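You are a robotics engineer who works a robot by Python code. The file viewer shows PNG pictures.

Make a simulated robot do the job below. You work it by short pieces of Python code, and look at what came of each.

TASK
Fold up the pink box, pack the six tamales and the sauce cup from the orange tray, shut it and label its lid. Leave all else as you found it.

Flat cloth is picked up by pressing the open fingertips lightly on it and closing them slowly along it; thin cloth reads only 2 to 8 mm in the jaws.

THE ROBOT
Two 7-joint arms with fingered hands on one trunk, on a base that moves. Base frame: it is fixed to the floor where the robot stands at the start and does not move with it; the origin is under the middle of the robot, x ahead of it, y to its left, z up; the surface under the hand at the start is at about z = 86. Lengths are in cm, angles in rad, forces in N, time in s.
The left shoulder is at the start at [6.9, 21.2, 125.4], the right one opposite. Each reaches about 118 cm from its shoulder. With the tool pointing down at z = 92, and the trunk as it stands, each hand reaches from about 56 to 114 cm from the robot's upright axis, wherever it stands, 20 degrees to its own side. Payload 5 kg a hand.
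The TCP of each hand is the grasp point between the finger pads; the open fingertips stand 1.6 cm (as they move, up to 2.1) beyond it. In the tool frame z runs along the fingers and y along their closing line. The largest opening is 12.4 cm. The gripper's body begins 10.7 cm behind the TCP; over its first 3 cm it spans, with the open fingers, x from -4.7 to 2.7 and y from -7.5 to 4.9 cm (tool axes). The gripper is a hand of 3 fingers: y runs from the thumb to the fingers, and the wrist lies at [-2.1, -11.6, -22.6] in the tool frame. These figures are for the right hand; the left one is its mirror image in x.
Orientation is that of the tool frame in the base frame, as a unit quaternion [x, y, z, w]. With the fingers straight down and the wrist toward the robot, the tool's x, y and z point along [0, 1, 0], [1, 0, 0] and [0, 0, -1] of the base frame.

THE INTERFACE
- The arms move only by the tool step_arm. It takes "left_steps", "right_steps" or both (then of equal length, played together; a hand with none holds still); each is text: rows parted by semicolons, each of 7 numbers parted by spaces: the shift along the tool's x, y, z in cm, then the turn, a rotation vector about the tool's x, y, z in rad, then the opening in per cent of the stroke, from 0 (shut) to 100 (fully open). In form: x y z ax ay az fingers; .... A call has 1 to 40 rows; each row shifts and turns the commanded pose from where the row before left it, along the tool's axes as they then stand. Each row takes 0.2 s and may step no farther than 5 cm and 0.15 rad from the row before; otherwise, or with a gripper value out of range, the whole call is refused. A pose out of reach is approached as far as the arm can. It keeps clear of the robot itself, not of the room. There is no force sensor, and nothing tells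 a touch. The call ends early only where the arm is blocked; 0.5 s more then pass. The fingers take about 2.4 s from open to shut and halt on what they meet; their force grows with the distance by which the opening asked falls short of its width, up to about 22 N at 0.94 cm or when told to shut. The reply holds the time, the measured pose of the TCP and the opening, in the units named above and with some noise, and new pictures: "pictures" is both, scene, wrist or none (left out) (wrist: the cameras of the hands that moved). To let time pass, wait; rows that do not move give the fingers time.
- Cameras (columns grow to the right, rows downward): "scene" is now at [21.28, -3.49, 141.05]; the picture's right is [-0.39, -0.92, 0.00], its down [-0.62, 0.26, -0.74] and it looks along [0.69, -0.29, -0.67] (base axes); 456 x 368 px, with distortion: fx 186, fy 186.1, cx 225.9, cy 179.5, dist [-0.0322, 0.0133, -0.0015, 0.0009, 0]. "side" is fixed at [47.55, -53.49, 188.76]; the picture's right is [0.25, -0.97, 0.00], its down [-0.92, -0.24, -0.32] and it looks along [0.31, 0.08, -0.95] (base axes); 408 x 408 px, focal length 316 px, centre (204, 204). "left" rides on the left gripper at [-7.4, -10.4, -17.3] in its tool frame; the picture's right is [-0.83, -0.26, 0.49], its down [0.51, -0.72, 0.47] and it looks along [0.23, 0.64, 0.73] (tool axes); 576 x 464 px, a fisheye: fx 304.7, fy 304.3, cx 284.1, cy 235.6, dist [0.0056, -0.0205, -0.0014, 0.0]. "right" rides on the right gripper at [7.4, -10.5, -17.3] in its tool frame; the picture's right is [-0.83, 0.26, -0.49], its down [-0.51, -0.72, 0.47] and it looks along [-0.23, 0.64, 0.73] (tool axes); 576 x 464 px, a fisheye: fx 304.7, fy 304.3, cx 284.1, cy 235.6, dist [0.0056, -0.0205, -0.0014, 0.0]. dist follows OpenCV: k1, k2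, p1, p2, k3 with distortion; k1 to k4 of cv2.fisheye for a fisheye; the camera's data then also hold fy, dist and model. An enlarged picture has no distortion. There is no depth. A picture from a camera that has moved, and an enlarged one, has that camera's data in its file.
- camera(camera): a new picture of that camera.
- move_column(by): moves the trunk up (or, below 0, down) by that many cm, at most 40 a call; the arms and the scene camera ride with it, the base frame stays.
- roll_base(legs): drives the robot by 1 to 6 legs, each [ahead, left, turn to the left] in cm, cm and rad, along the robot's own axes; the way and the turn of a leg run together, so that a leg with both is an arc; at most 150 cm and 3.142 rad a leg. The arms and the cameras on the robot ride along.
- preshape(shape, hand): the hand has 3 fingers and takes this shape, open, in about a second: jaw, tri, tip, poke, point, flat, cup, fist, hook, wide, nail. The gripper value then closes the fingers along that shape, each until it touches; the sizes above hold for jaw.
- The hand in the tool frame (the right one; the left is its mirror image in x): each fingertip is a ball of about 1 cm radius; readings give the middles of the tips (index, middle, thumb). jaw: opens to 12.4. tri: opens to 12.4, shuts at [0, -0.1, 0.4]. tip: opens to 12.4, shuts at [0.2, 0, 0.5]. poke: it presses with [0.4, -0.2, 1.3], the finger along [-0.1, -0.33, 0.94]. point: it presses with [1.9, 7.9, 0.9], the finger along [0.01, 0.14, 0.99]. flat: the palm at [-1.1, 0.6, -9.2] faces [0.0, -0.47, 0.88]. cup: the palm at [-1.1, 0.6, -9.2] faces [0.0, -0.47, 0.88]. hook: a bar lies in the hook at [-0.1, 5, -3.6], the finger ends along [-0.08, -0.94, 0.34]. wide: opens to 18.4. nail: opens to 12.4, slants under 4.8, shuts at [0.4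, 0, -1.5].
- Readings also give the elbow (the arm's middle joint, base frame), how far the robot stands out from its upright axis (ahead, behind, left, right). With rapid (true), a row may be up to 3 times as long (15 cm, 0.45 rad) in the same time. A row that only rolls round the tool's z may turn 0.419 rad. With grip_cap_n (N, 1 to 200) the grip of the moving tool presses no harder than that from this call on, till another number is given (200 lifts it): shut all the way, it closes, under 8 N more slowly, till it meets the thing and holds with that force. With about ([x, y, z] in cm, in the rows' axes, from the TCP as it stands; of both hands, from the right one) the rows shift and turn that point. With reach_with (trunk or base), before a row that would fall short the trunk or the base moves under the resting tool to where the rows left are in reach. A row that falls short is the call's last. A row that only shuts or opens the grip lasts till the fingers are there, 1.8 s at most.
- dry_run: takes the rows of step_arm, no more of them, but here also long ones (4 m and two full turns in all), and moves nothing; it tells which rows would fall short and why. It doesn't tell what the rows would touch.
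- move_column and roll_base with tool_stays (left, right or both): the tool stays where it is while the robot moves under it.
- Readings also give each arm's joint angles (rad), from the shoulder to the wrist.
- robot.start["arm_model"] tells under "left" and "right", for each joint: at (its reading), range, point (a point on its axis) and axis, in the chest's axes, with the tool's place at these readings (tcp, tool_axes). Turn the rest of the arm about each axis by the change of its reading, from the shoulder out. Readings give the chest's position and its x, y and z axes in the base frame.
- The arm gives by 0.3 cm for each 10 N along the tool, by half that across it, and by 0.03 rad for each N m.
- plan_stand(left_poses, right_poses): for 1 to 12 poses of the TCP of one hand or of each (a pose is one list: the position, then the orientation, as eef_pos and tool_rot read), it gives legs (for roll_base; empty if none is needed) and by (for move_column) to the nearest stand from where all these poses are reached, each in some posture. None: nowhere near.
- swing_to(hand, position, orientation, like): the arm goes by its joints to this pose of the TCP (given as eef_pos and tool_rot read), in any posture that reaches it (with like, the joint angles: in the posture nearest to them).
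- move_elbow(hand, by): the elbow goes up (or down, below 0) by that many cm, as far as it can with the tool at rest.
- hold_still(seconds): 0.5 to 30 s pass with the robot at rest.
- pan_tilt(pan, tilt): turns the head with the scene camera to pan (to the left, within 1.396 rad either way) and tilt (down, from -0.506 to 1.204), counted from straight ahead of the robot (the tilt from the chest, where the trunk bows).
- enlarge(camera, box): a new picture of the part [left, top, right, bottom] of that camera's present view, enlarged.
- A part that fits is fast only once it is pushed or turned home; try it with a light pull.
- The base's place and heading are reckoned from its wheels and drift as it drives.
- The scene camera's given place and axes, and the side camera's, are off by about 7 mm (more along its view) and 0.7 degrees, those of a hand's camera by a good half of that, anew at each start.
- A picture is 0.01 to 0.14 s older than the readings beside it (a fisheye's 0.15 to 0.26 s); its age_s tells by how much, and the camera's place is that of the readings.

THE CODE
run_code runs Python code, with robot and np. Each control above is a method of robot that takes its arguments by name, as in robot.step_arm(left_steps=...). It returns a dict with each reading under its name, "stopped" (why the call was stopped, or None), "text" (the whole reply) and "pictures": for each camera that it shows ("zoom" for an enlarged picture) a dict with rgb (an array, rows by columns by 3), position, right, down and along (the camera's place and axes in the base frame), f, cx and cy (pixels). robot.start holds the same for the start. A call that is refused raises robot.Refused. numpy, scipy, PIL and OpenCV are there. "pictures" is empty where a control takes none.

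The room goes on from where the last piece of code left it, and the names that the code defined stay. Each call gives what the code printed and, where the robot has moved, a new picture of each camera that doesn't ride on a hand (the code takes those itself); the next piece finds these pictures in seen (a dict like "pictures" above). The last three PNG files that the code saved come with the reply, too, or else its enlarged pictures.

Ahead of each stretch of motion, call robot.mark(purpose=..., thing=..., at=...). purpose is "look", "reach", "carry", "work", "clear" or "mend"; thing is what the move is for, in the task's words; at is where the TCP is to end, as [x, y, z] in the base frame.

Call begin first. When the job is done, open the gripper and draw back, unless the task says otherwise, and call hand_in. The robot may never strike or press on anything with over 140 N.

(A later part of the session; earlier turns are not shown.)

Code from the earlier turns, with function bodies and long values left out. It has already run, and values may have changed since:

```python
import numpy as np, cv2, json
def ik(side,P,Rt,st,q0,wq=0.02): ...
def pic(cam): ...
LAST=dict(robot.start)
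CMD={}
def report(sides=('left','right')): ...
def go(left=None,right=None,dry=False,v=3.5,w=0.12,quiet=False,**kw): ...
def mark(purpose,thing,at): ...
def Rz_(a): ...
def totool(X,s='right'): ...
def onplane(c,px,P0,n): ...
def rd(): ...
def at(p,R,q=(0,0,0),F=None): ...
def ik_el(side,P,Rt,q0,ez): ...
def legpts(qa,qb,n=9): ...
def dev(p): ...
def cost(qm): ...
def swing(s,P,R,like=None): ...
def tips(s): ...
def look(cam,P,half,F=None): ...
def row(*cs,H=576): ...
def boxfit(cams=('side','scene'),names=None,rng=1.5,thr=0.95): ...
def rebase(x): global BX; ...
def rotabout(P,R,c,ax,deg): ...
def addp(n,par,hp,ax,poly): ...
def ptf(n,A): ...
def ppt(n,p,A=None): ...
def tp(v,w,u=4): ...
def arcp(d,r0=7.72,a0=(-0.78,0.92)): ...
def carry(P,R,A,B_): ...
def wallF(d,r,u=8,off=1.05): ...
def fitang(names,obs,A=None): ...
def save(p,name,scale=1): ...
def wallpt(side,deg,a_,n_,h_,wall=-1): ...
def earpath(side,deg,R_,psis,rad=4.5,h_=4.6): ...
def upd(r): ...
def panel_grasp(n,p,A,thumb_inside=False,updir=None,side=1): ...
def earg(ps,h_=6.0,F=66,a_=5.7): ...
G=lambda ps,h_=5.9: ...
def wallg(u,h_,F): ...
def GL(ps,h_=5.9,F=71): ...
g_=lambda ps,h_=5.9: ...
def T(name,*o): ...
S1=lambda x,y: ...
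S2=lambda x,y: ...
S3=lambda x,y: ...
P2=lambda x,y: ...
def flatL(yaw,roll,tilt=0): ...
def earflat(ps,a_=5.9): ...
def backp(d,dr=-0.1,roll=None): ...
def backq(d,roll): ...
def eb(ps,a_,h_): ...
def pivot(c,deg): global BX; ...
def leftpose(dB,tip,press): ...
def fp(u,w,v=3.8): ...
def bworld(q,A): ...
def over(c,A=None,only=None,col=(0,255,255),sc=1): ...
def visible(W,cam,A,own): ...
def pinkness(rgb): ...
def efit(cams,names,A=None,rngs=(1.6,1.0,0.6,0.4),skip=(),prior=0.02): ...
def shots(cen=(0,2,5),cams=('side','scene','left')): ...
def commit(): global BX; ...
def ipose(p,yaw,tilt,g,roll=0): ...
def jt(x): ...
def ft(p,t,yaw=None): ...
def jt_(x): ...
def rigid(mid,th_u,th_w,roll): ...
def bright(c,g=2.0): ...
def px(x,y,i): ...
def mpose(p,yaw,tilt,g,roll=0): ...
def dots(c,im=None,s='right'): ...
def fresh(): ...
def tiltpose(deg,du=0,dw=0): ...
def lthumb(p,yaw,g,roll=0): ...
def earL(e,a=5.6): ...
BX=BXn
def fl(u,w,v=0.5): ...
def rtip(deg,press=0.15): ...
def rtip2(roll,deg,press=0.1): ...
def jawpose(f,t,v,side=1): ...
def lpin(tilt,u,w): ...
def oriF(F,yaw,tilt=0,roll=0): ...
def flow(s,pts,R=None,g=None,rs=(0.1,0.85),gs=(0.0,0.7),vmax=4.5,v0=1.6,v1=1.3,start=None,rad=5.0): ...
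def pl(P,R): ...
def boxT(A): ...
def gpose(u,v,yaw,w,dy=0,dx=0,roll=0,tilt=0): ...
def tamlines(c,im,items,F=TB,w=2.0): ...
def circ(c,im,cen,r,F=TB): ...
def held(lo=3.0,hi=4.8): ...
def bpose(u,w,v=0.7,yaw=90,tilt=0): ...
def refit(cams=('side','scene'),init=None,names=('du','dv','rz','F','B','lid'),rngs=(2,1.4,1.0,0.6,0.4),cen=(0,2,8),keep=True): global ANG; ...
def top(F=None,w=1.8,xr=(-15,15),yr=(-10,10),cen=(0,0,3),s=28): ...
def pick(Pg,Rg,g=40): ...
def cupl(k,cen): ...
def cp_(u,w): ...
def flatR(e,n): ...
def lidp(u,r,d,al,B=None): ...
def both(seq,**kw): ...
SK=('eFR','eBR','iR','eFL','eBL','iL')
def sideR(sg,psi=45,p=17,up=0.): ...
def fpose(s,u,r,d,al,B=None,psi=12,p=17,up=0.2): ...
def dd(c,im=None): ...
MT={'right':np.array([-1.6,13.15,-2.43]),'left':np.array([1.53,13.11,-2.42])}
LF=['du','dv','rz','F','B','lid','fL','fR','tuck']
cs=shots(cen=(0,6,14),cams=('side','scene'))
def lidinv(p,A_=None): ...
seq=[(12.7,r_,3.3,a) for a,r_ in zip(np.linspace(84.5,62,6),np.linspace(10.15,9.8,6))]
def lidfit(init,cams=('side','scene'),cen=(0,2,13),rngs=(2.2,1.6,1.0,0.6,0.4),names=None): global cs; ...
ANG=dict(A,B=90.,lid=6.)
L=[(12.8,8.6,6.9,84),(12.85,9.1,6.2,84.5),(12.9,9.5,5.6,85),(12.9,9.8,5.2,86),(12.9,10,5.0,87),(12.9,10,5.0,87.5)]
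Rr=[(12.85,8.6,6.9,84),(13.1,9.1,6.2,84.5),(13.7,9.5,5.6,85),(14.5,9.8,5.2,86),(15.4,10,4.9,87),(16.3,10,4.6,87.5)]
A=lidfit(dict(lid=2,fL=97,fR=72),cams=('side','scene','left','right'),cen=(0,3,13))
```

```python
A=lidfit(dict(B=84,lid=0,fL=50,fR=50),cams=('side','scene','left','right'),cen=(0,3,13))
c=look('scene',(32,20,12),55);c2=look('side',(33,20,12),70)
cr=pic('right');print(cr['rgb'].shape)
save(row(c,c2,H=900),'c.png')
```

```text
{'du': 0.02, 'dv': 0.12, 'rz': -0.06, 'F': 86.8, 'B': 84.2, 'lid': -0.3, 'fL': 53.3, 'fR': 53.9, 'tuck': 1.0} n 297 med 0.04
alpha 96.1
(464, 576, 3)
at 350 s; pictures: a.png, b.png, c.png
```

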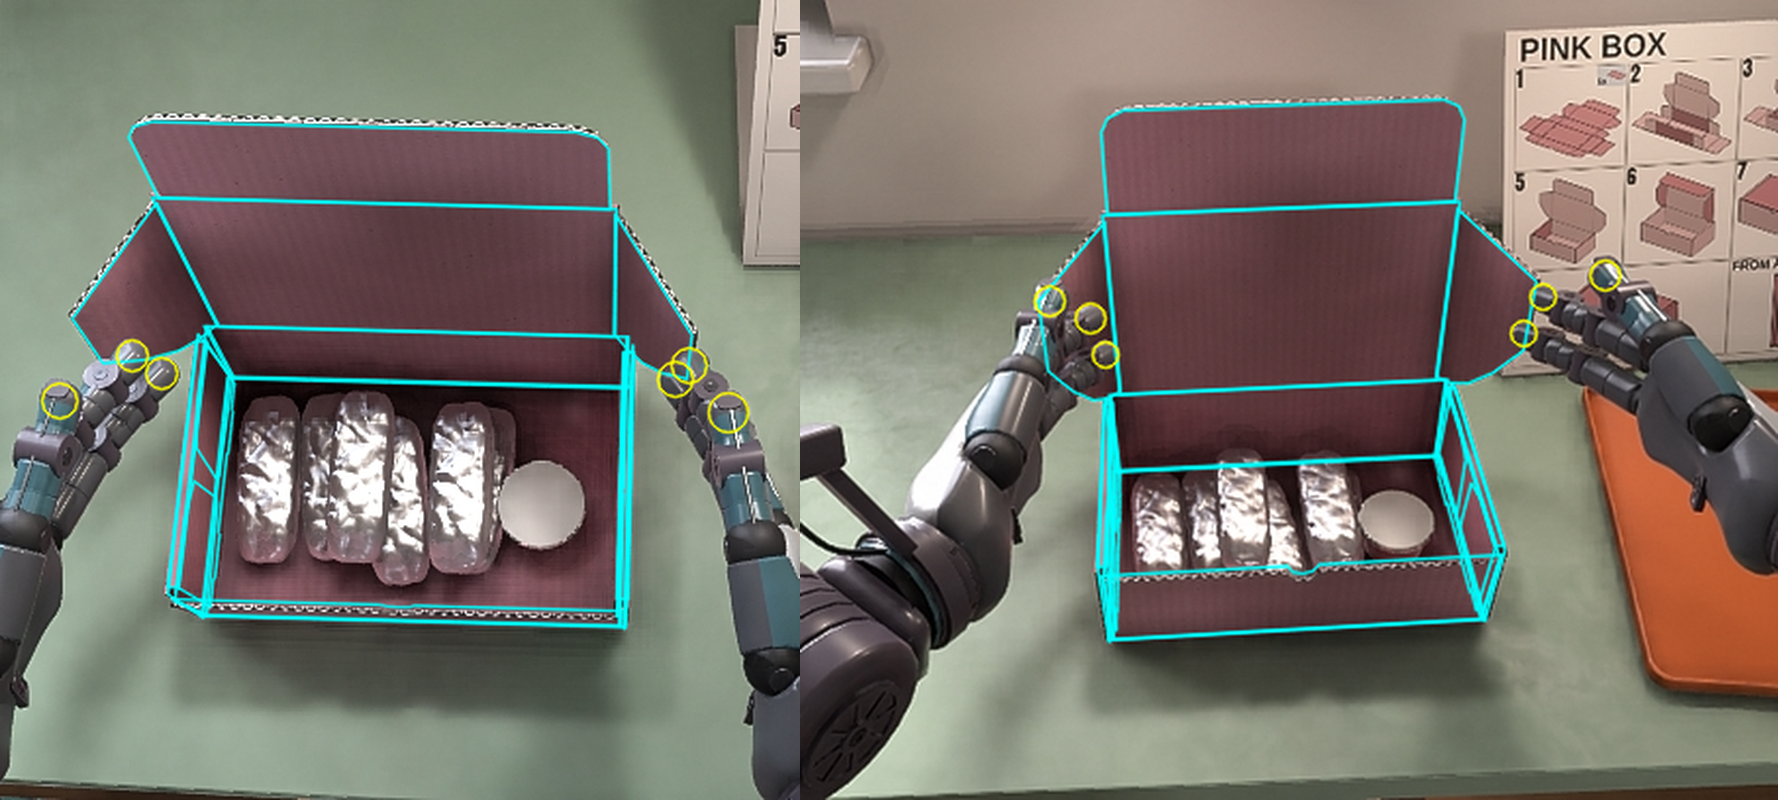

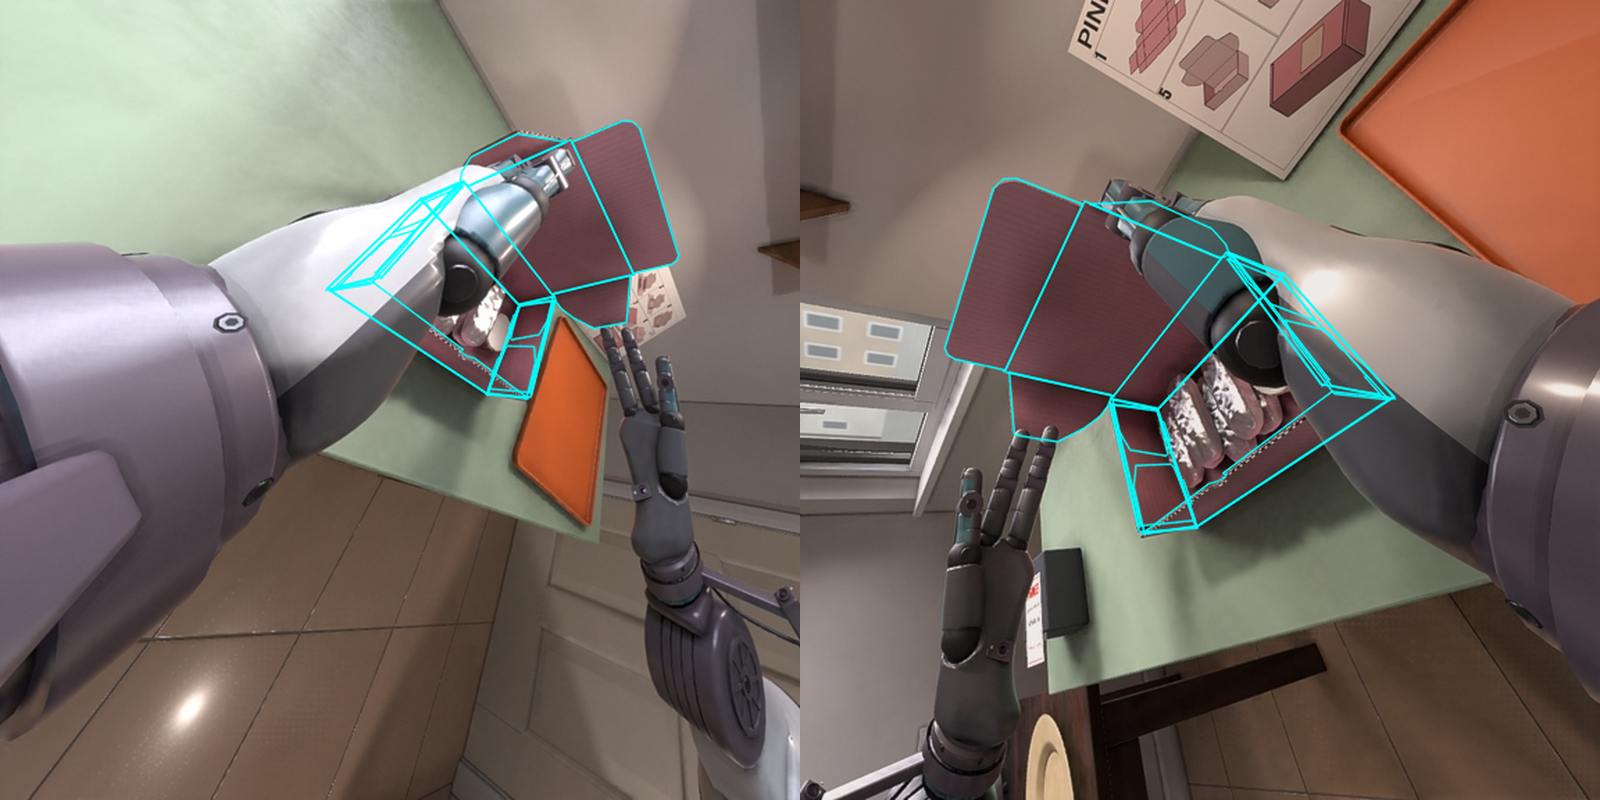

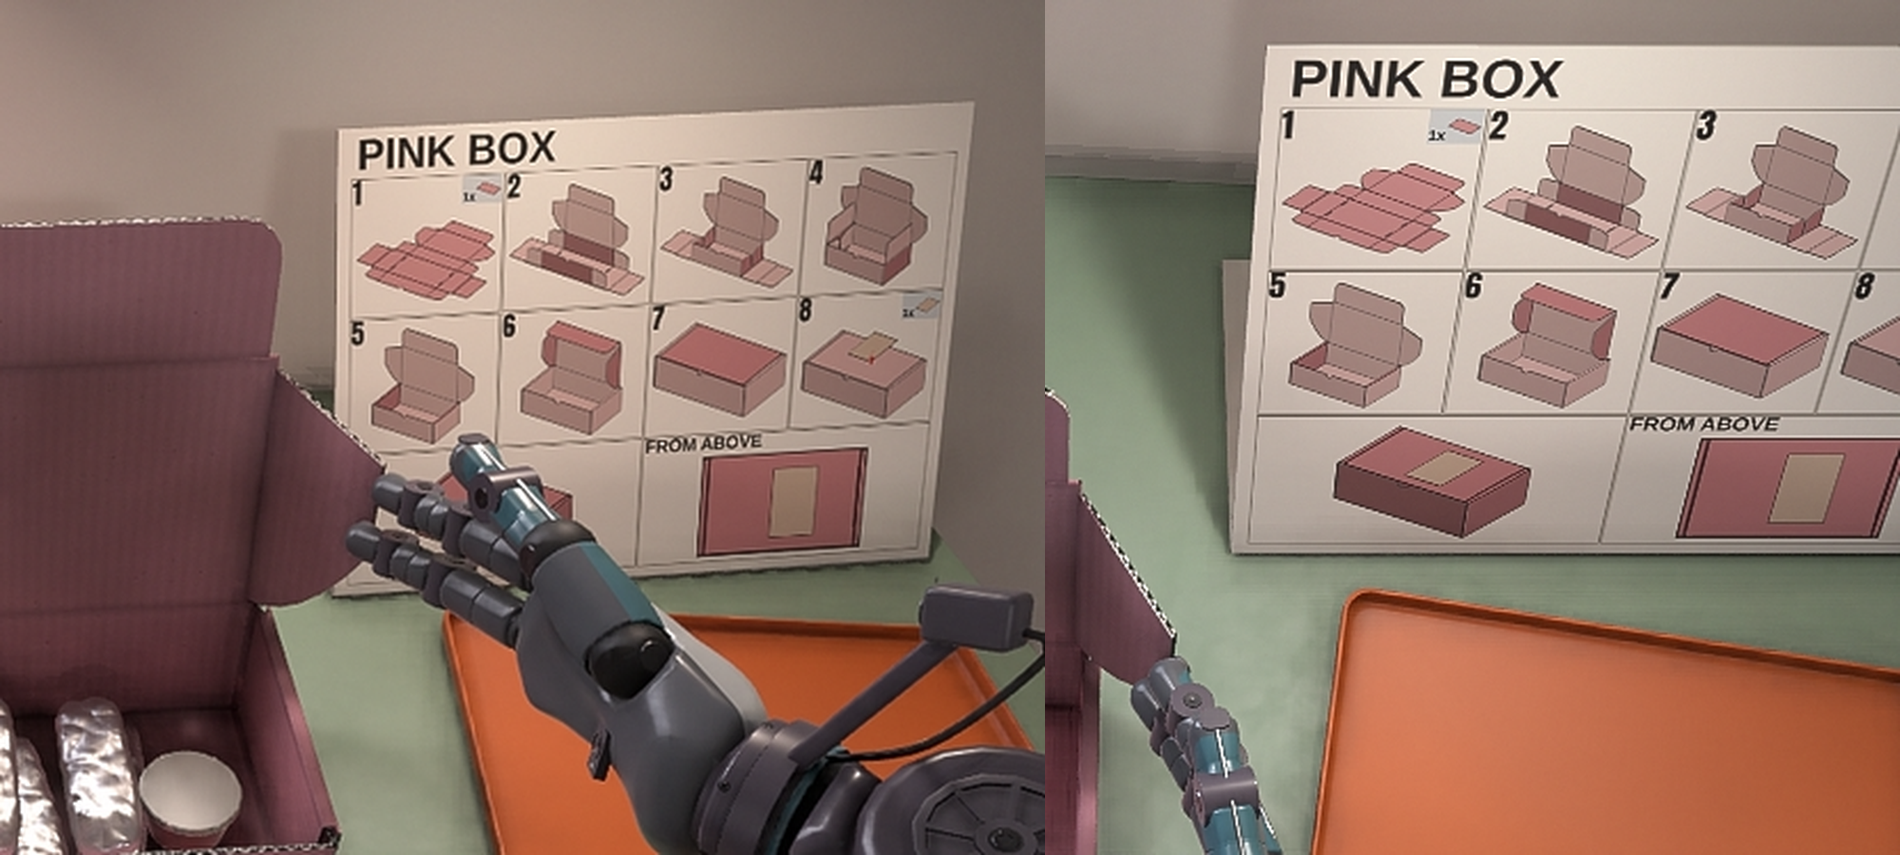

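```python
ANG=dict(A);commit();al0=180-ANG['B']-ANG['lid']
def farc(phi,s=4.5,r=10,al=None):
    p=np.radians(phi);return (12.65+s*np.cos(p)+1.13*np.sin(p),r,s*np.sin(p)-1.13*np.cos(p),al or al0)
L=[(u,r,d,al0) for u,r,d in [(14.2,9.4,7.8),(16.3,9.7,7.8),(18.2,10,7.0),(18.8,10,5.5),(18.3,10,4.0),(17.0,10,3.2)]]+[farc(p) for p in (62,75,87,96)]
Rr=[(u,r,d,al0) for u,r,d in [(17.2,9.4,7.5),(18.4,9.7,6.8),(18.8,10,5.4),(18.3,10,4.0),(17.0,10,3.2)]]+[farc(p) for p in (62,76,90,104,118,131,142,149)]
go(left=[(*fpose('left',*a),1) for a in L],right=[(*fpose('right',*a),1) for a in Rr],dry=True)
mark('work','side flaps of the lid',fpose('right',*Rr[-1])[0])
go(left=[(*fpose('left',*a),1) for a in L],right=[(*fpose('right',*a),1) for a in Rr])
A=lidfit(dict(lid=-2,fL=95,fR=142),cams=('side','scene','left','right'),cen=(0,3,13))
for s in ('left','right'): print(s,[lidinv(BX.inv(p),A).round(2) for p in tips(s)])
```

```text
13 rows: every row is in reach
left fingertips at the last pose, as now bent (base frame): [[70.5, -20.7, 108.4], [70.8, -21.4, 105.0], [66.1, -20.1, 113.3]]
right fingertips at the last pose, as now bent (base frame): [[77.3, -43.7, 108.1], [77.4, -43.1, 104.7], [73.7, -46.4, 113.0]]
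left tcp [-7.39 -4.94 24.76] err [0.12 0.05 0.01] rot [-0.003, 0.003, 0.004] w 11.91 elbow [-50.69 -55.     9.01] q [ 0.36  0.51 -0.47  2.2   0.47 -0.67  1.99]
right tcp [ 3.51 -3.74 24.58] err [-0.07 -0.03 -0.11] rot [-0.009, -0.003, -0.009] w 0.0 elbow [ 56.65 -46.44  37.44] q [ 1.02  1.2  -1.33  2.19  2.67  0.39  0.37]
{'du': -0.01, 'dv': -0.04, 'rz': -0.25, 'F': 86.6, 'B': 87.5, 'lid': -4.5, 'fL': 97.2, 'fR': 148.1, 'tuck': 3.5} n 295 med 0.05
alpha 97.0
left [array([-13.78,  13.25,   4.93]), array([-13.24,  10.  ,   4.17]), array([-15.53,  17.56,   9.58])]
right [array([10.02, 13.15,  3.71]), array([9.27, 9.91, 3.03]), array([11.68, 17.6 ,  8.43])]
at 353 s; pictures: scene, side, a.png, b.png
```

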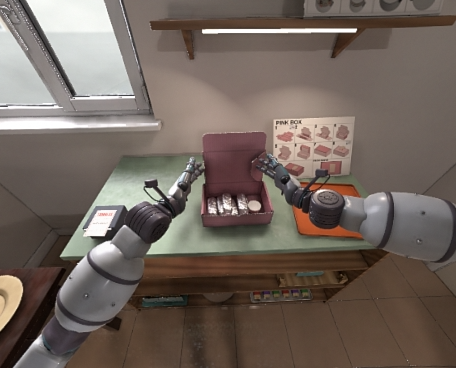

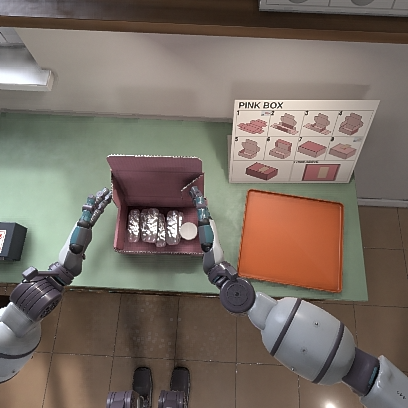

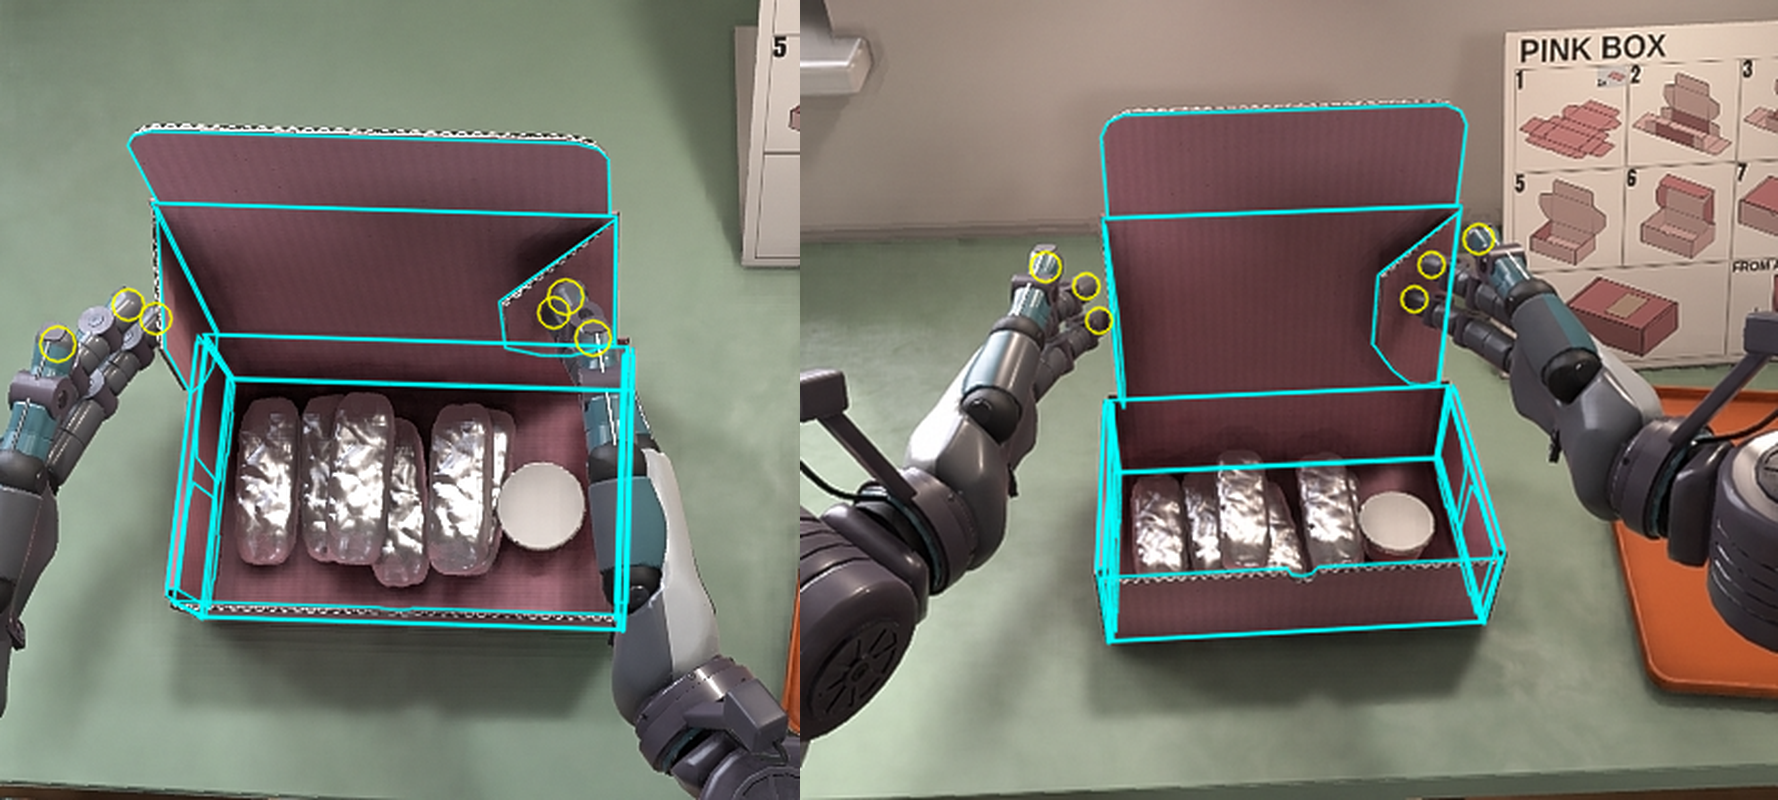

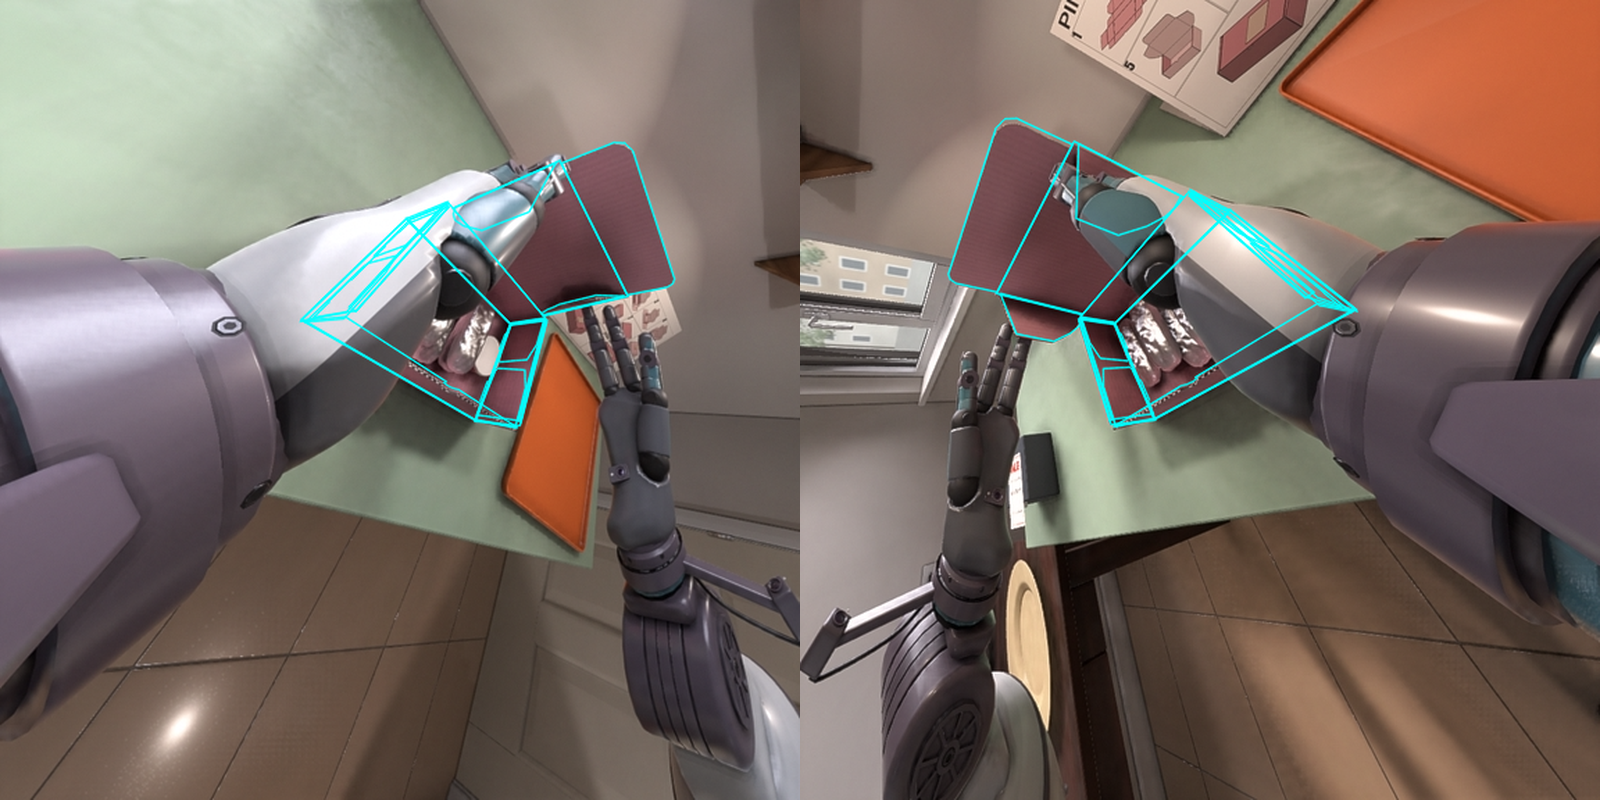

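```python
Rr=[farc(p) for p in (138,122,104,87,73)]
mark('clear','right side flap of the lid',fpose('right',*Rr[-1])[0])
go(right=[(*fpose('right',*a),1) for a in Rr])
A=lidfit(dict(lid=0,fL=97,fR=88),cams=('side','scene','left','right'),cen=(0,3,13))
for s in ('left','right'): print(s,[lidinv(BX.inv(p),A).round(2) for p in tips(s)])
```

```text
right tcp [ 9.31 -4.51 24.67] err [ 0.06 -0.12 -0.09] rot [-0.007, -0.003, 0.003] w 0.0 elbow [ 58.72 -50.84  39.25] q [ 0.88  1.31 -1.19  2.17  2.48  0.26  0.57]
{'du': -0.02, 'dv': -0.07, 'rz': -0.31, 'F': 86.9, 'B': 82.5, 'lid': 3.2, 'fL': 96.1, 'fR': 73.8, 'tuck': -0.7} n 301 med 0.05
alpha 94.3
left [array([-13.86,  13.53,   5.  ]), array([-13.33,  10.28,   4.42]), array([-15.59,  18.04,   9.47])]
right [array([15.71, 13.39,  4.47]), array([15.11, 10.09,  3.92]), array([17.42, 18.04,  8.97])]
at 355 s; pictures: scene, side, a.png, b.png
```

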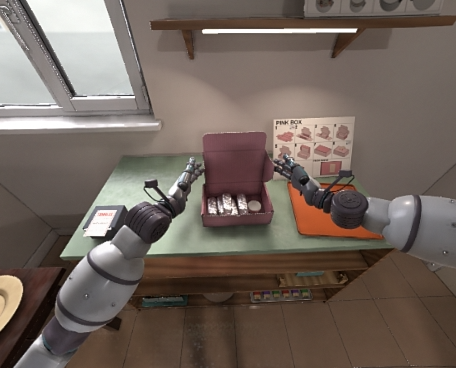

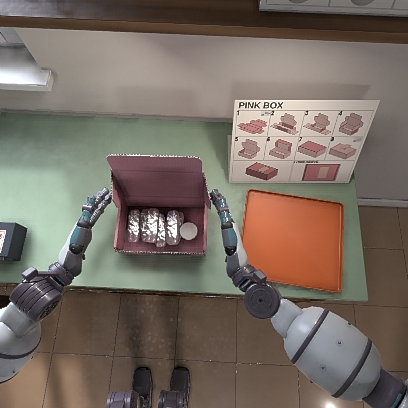

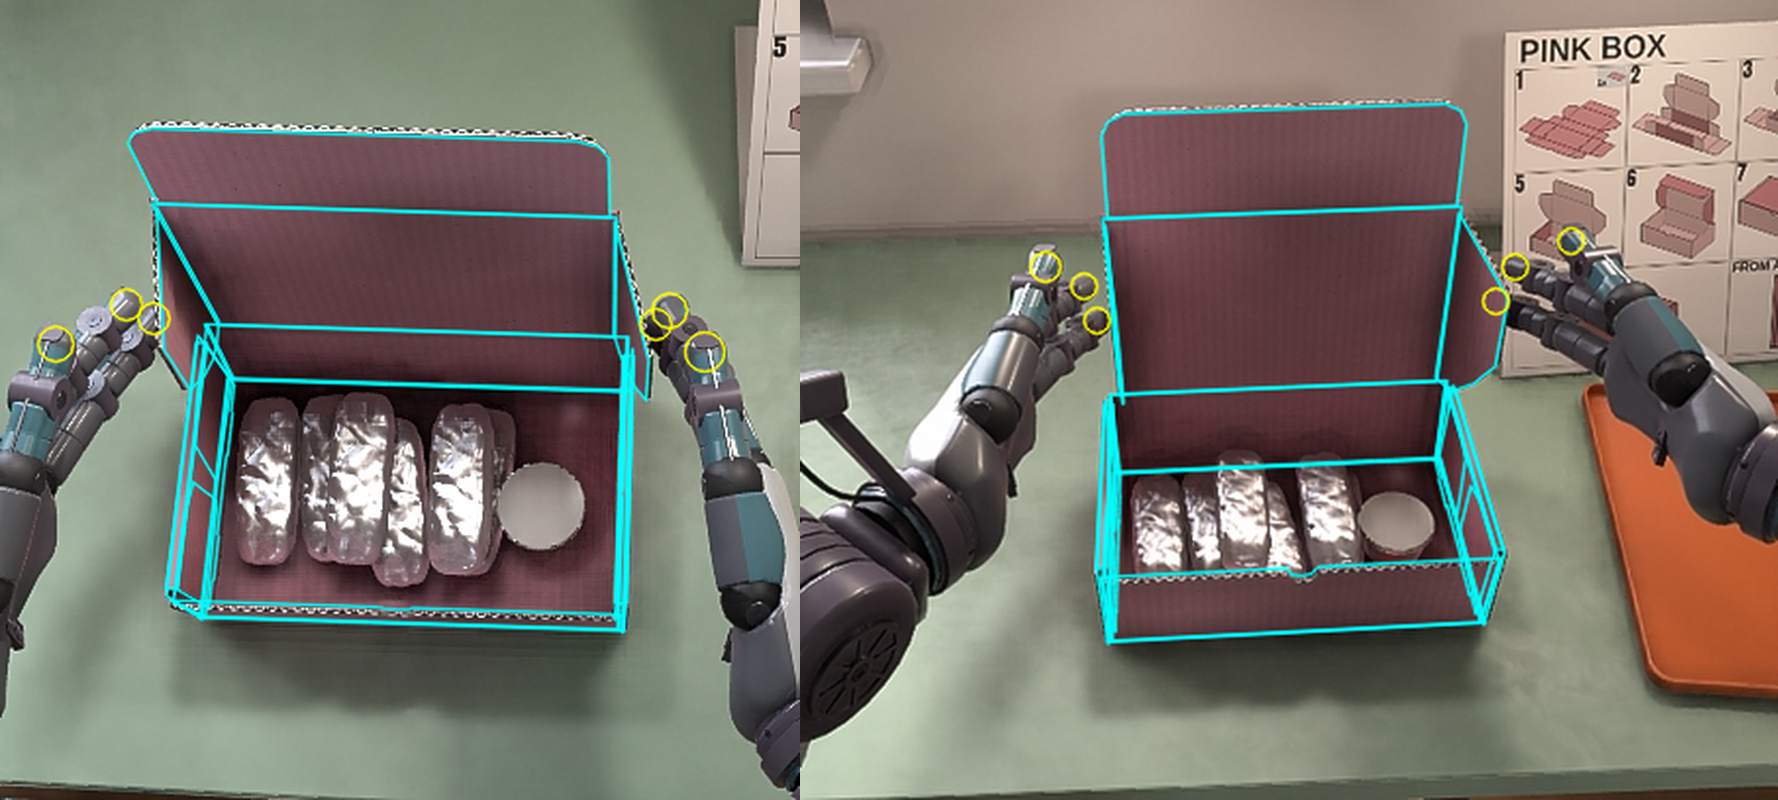

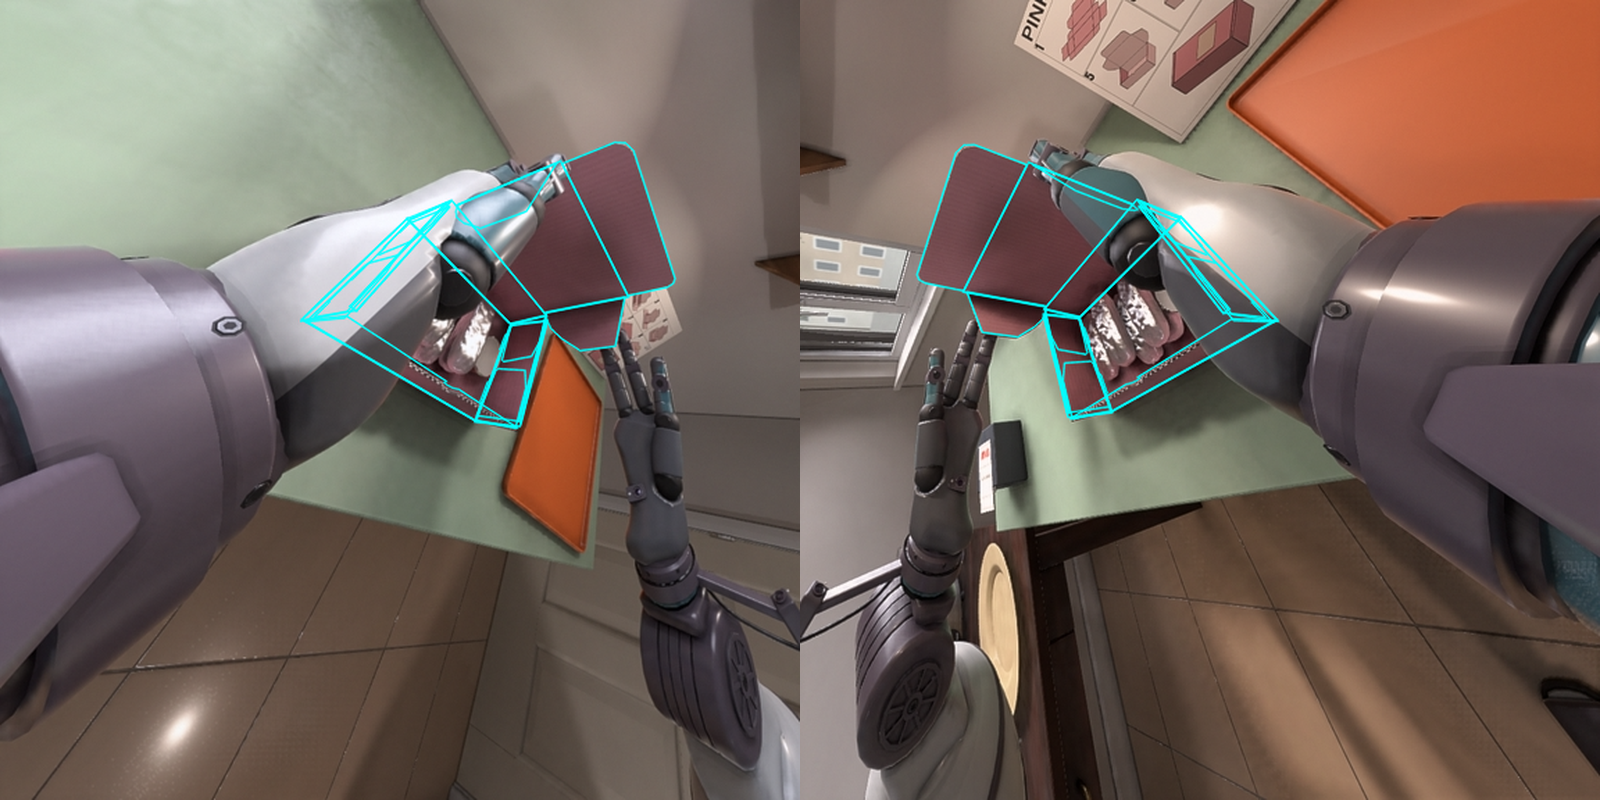

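```python
ANG=dict(A,B=84.5,lid=0.);commit();al0=95.5
def pinR(psi,p,sg=1):
    a,b=np.radians([psi,p]);z=np.array([-sg*np.sin(a)*np.cos(b),np.cos(a)*np.cos(b),-np.sin(b)]);y=np.array([sg*np.cos(a),np.sin(a),0.]);y-=z*(y@z);y/=np.linalg.norm(y)
    return BX.R@np.column_stack([np.cross(y,z),y,z])
def ppose(u,r,d,al,B,psi,p,g):
    R=pinR(psi,p);return at(lidp(u,r,d,al,B),R,np.array([0,0,0.45])),R,g
for psi in (10,20):
    q=np.array(LAST['right_joint angles'])
    for a in [(15,12.5,10,95.5,84.5,psi+10,33),(12.6,10.3,4.3,95.5,84.5,psi,35),(12.6,10.3,4.3,75,91,psi,22),(12.6,10.3,4.3,52,91,psi,8),(14,14,10,52,91,psi,8)]:
        P,R,_=ppose(*a,0);q,e=ik('right',P,R,LAST,q);print(psi,BX.inv(P).round(1),q.round(2),round(e,2))
def tuckp(u,s,n,T,al,B=91):
    t=np.radians(T);return lidp(u,15.9+s*np.cos(t)+n*np.sin(t),s*np.sin(t)-n*np.cos(t),al,B)
for psi,p in ((30,17),(45,17),(45,30)):
    q=np.array(LAST['left_joint angles']);R=sideR(-1,psi,p,0.2)
    for T,al in ((0,52),(50,52),(90,52),(105,35),(105,22)):
        P=at(tuckp(-5,5,1.13,T,al),R,MT['left']);q,e=ik('left',P,R,LAST,q);print(psi,p,T,al,BX.inv(P).round(1),q.round(2),round(e,2))
```

```text
10 [15.1 -0.1 22. ] [ 0.28  0.13 -0.11  2.3   2.74  1.39 -1.49] 0.01
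10 [12.7  5.3 19.3] [ 0.38  0.02 -0.19  2.1   2.48  1.43 -1.37] 0.0
10 [12.7  0.8 17.4] [ 0.21  0.15 -0.28  2.17  2.39  1.25 -1.02] 0.0
10 [12.7 -2.1 13.9] [ 0.08  0.26 -0.36  2.11  2.12  1.06 -0.55] 0.0
10 [14.1 -8.9 13.3] [-0.07  0.3  -0.35  2.22  2.07  1.06 -0.49] 0.0
20 [15.2 -0.1 22. ] [ 0.3  -0.28  0.17  2.31  2.86  1.22 -2.07] 1.66
20 [12.7  5.4 19.3] [ 0.36  0.08 -0.14  2.14  2.69  1.34 -1.49] 0.0
20 [12.7  0.8 17.4] [ 0.19  0.3  -0.27  2.21  2.6   1.16 -1.04] 0.0
20 [12.8 -2.1 13.9] [ 0.08  0.42 -0.38  2.14  2.28  0.96 -0.51] 0.0
20 [14.2 -8.9 13.3] [-0.08  0.49 -0.37  2.25  2.21  0.98 -0.43] 0.0
30 17 0 52 [ -2.7 -15.7  31.5] [ 0.35  0.47 -0.39  2.37  0.9  -0.87  1.66] 0.0
30 17 50 52 [ -2.7 -18.5  28.2] [ 0.23  0.48 -0.39  2.39  0.89 -0.82  1.59] 0.0
30 17 90 52 [ -2.7 -18.2  24.7] [ 0.2   0.49 -0.41  2.34  0.92 -0.74  1.52] 0.0
30 17 105 35 [ -2.7 -19.5  19.2] [ 0.12  0.53 -0.45  2.28  0.95 -0.61  1.41] 0.0
30 17 105 22 [ -2.7 -20.2  15.5] [ 0.1   0.56 -0.5   2.23  0.99 -0.52  1.34] 0.0
45 17 0 52 [ -5.9 -15.9  31.5] [ 0.49  0.69 -0.46  2.23  1.47 -0.78  1.32] 0.0
45 17 50 52 [ -5.9 -18.7  28.2] [ 0.4   0.71 -0.46  2.26  1.46 -0.73  1.26] 0.0
45 17 90 52 [ -5.9 -18.4  24.7] [ 0.34  0.67 -0.45  2.21  1.49 -0.74  1.15] 0.0
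45 17 105 35 [ -5.9 -19.7  19.2] [ 0.23  0.63 -0.43  2.17  1.52 -0.74  0.99] 0.0
45 17 105 22 [ -5.9 -20.4  15.5] [ 0.17  0.59 -0.41  2.12  1.55 -0.75  0.88] 0.0
45 30 0 52 [ -4.8 -14.9  33.3] [ 0.77  0.79 -0.66  2.24  1.41 -0.87  1.65] 0.0
45 30 50 52 [ -4.8 -17.6  30. ] [ 0.67  0.81 -0.65  2.29  1.36 -0.84  1.63] 0.0
45 30 90 52 [ -4.8 -17.3  26.5] [ 0.61  0.79 -0.65  2.25  1.35 -0.82  1.55] 0.0
45 30 105 35 [ -4.8 -18.7  20.9] [ 0.49  0.78 -0.65  2.22  1.33 -0.77  1.44] 0.0
45 30 105 22 [ -4.8 -19.4  17.3] [ 0.43  0.77 -0.65  2.19  1.33 -0.75  1.36] 0.0
at 355 s; pictures: none, as the robot has not moved
```

```python
for psi,p0,p1 in ((25,20,5),(30,15,5),(30,10,0),(35,10,5),(20,10,5)):
    q=np.array(LAST['right_joint angles'])
    pre=ppose(16.5,12,11,95.5,84.5,psi+5,p0,100)
    for P,R,g,_ in flow('right',[pre[0]],pre[1]): q,e=ik('right',P,R,LAST,q)
    print(psi,p0,'pre',q.round(2),round(e,2))
    for a in [(12.6,10.3,5.2,95.5,84.5,psi,p0),(12.6,10.3,5.2,54,91,psi,p1)]:
        P,R,_=ppose(*a,0);q,e=ik('right',P,R,LAST,q);print('   ',BX.inv(P).round(1),q.round(2),round(e,2))
    r=go(right=flow('right',[pre[0]],pre[1])+[(*ppose(12.6,10.3,5.2,95.5,84.5,psi,p0,100),3),(*ppose(12.6,10.3,5.2,75,91,psi,(p0+p1)/2,100),3),(*ppose(12.6,10.3,5.2,54,91,psi,p1,100),3)],dry=True)
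```

```text
25 20 pre [ 0.39  0.98 -0.61  2.31  2.84  1.19 -0.5 ] 0.01
    [12.8  4.4 19.2] [ 0.29  0.43 -0.32  2.16  2.73  1.12 -0.97] 0.0
    [12.8 -2.6 13.7] [ 0.08  0.55 -0.43  2.13  2.26  0.91 -0.35] 0.0
20 rows: every row is in reach
right fingertips at the last pose, as now bent (base frame): [[74.0, -59.8, 101.6], [75.0, -60.5, 98.4], [69.0, -57.4, 105.3]]
30 15 pre [ 0.72  1.19 -1.07  2.28  2.73  1.11 -0.11] 0.01
    [12.8  4.4 19.2] [ 0.41  0.76 -0.59  2.14  2.71  1.08 -0.54] 0.0
    [12.8 -2.6 13.7] [ 0.14  0.71 -0.53  2.13  2.3   0.91 -0.22] 0.0
19 rows: every row is in reach
right fingertips at the last pose, as now bent (base frame): [[75.0, -59.3, 101.6], [76.1, -59.9, 98.4], [69.8, -57.3, 105.3]]
30 10 pre [ 0.6   1.15 -0.97  2.25  2.61  1.07 -0.04] 0.0
    [12.8  4.4 19.2] [ 0.4   0.77 -0.63  2.12  2.6   1.03 -0.39] 0.0
    [12.8 -2.6 13.7] [ 0.09  0.64 -0.48  2.09  2.16  0.83 -0.12] 0.0
19 rows: every row is in reach
right fingertips at the last pose, as now bent (base frame): [[74.9, -59.4, 101.3], [76.1, -59.8, 98.2], [69.4, -57.7, 104.8]]
35 10 pre [ 0.79  1.23 -1.19  2.24  2.58  0.99  0.08] 0.0
    [12.9  4.4 19.2] [ 0.61  0.96 -0.91  2.11  2.62  1.02 -0.17] 0.0
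    [12.9 -2.6 13.7] [ 0.23  0.86 -0.67  2.13  2.31  0.91 -0.07] 0.0
18 rows: every row is in reach
right fingertips at the last pose, as now bent (base frame): [[75.9, -58.7, 101.6], [77.0, -59.3, 98.4], [70.6, -57.2, 105.3]]
20 10 pre [ 0.21  0.75 -0.44  2.27  2.58  1.1  -0.48] 0.0
    [12.8  4.4 19.2] [ 0.25  0.4  -0.36  2.11  2.47  1.03 -0.71] 0.0
    [12.8 -2.6 13.7] [ 0.06  0.42 -0.38  2.12  2.2   0.93 -0.42] 0.0
20 rows: every row is in reach
right fingertips at the last pose, as now bent (base frame): [[73.0, -60.1, 101.6], [73.9, -60.9, 98.4], [68.2, -57.2, 105.3]]
at 355 s; pictures: scene, side
```

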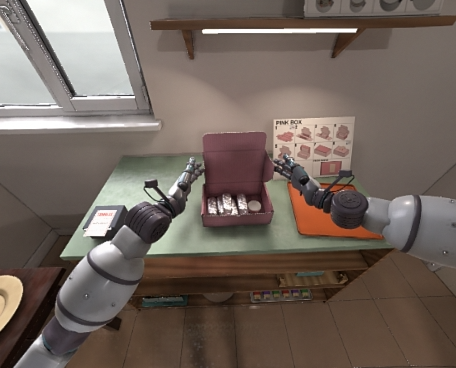

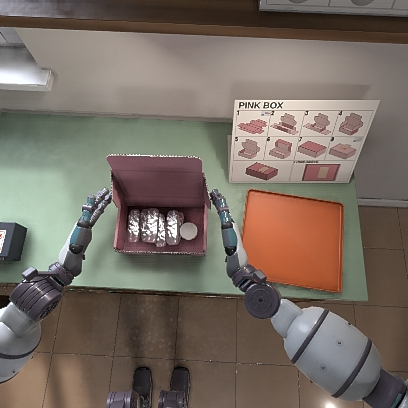

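```python
pre=ppose(16.0,11.8,11,95.5,84.5,30,14,100)
mark('reach','right side flap of the lid',ppose(12.6,10.3,5.2,95.5,84.5,27,14,0)[0])
go(right=flow('right',[pre[0]],pre[1],rs=(0.0,1.0)))
r=upd(robot.preshape(shape='jaw',hand='right'));CMD['right'][2]=100;report(['right'])
A=lidfit(dict(lid=0,fL=97,fR=68),cams=('side','scene','left','right'),cen=(0,3,13))
for s in ('left','right'): print(s,[lidinv(BX.inv(p),A).round(2) for p in tips(s)])
```

```text
right tcp [16.14 -1.42 21.18] err [-0.08 -0.22 -0.07] rot [-0.001, 0.002, 0.002] w 0.0 elbow [ 55.95 -45.3   35.42] q [ 0.98  1.16 -1.38  2.29  2.71  1.29  0.01]
right tcp [16.08 -1.22 21.14] err [-0.14 -0.02 -0.11] rot [-0.001, 0.002, 0.002] w 11.83 elbow [ 56.02 -45.45  35.27] q [ 0.98  1.16 -1.38  2.28  2.71  1.29  0.  ]
{'du': 0.06, 'dv': -0.21, 'rz': 0.51, 'F': 87.9, 'B': 82.7, 'lid': 3.8, 'fL': 95.7, 'fR': 74.7, 'tuck': -2.2} n 300 med 0.07
alpha 93.5
left [array([-13.9 ,  13.56,   4.71]), array([-13.42,  10.22,   4.29]), array([-15.63,  18.14,   9.11])]
right [array([22.45, 13.27,  6.76]), array([22.46, 10.69,  7.15]), array([10.04, 12.87, 13.59])]
at 358 s; pictures: scene, side, a.png, b.png
```

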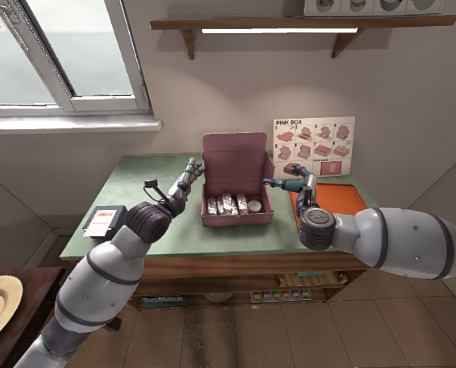

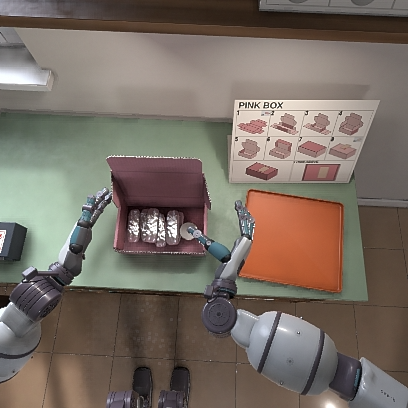

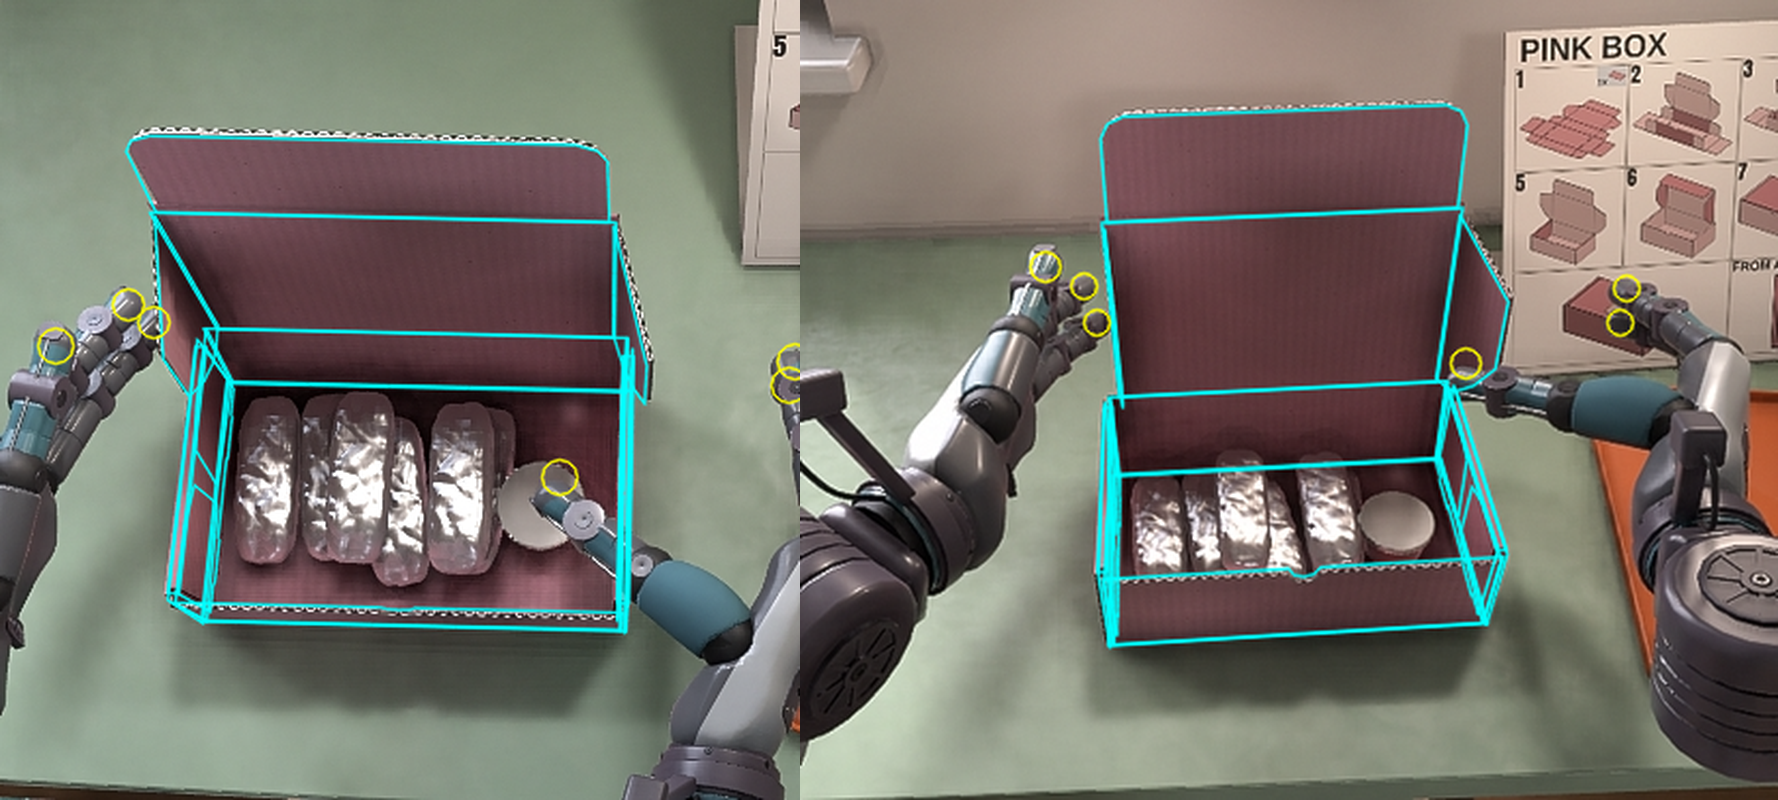

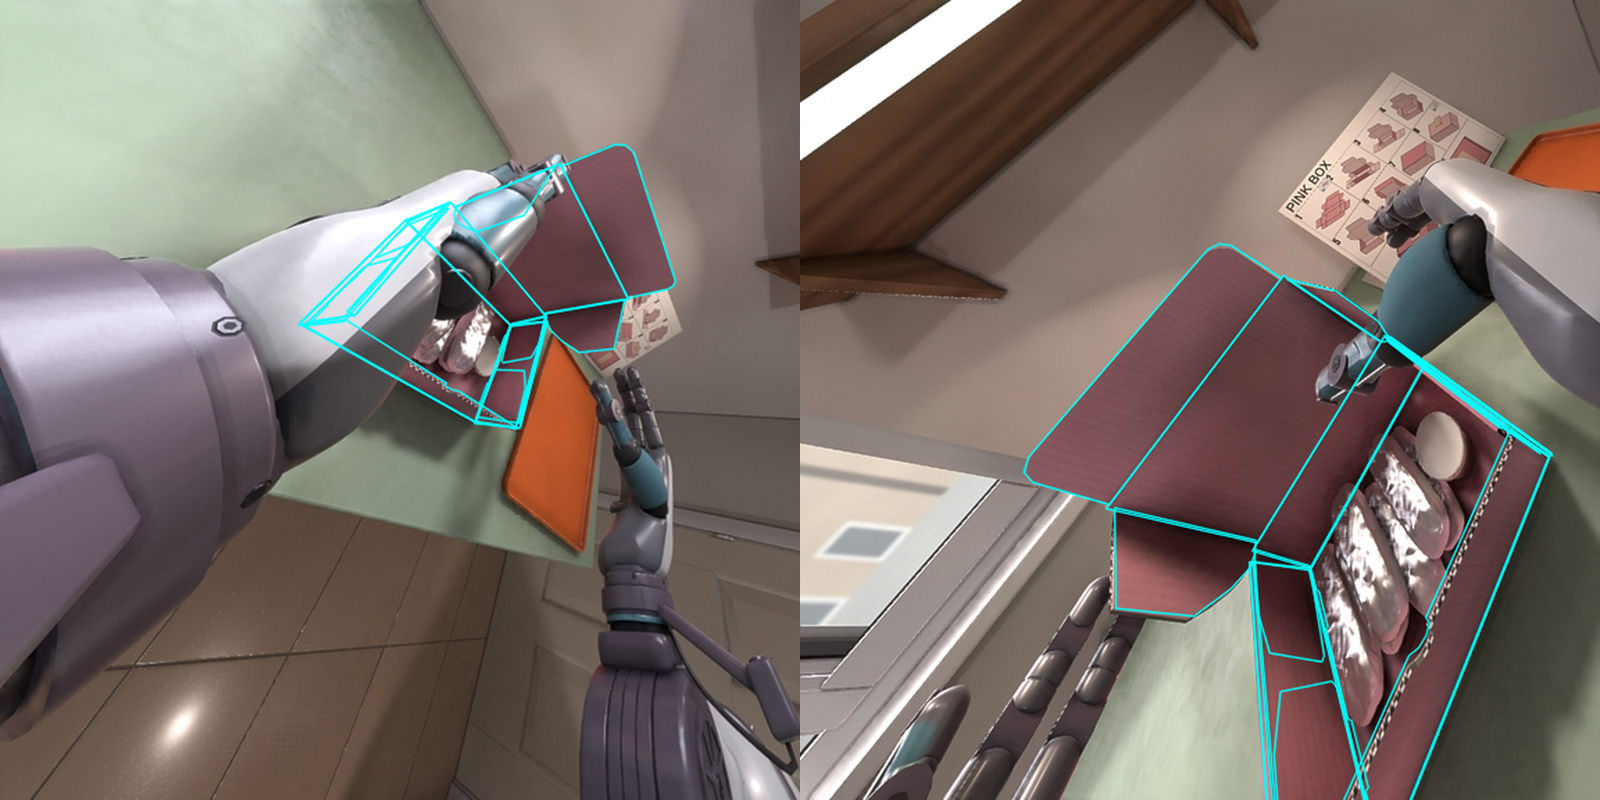

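```python
ANG.update(fR=74)
tg=ppose(12.65,10.3,4.6,95.0,84.5,27,14,0)
mark('reach','right side flap of the lid',tg[0])
P0=CMD['right'][0]
go(right=flow('right',[ppose(13.6,10.6,6.5,95,84.5,27,14,0)[0],tg[0]],tg[1],g=30,gs=(0,1.0),vmax=1.8,v0=1.4,v1=0.9)+[(None,None,0,1)],grip_cap_n=16)
A=lidfit(dict(lid=0,fL=97,fR=90),cams=('side','scene','left','right'),cen=(0,3,13))
for s in ('left','right'): print(s,[lidinv(BX.inv(p),A).round(2) for p in tips(s)])
save(row(look('side',(13,4,19),22),look('scene',(13,4,19),20),look('left',(13,4,19),50),H=600),'c.png')
```

```text
right tcp [12.85  5.19 19.07] err [ 0.    0.27 -0.04] rot [-0.002, 0.005, -0.002] w 0.62 elbow [ 51.41 -39.77  31.3 ] q [ 1.02  0.99 -1.37  2.12  2.75  1.33 -0.03]
{'du': 0.04, 'dv': -0.09, 'rz': 0.32, 'F': 87.7, 'B': 82.9, 'lid': 2.3, 'fL': 96.6, 'fR': 80.1, 'tuck': 0.2} n 252 med 0.04
alpha 94.8
left [array([-13.94,  13.36,   5.  ]), array([-13.29,  10.15,   4.51]), array([-15.56,  17.88,   9.63])]
right [array([14.36, 11.38,  3.52]), array([14.46,  8.89,  3.83]), array([12.6 , 10.44,  4.73])]
at 364 s; pictures: scene, side, a.png, b.png, c.png
```

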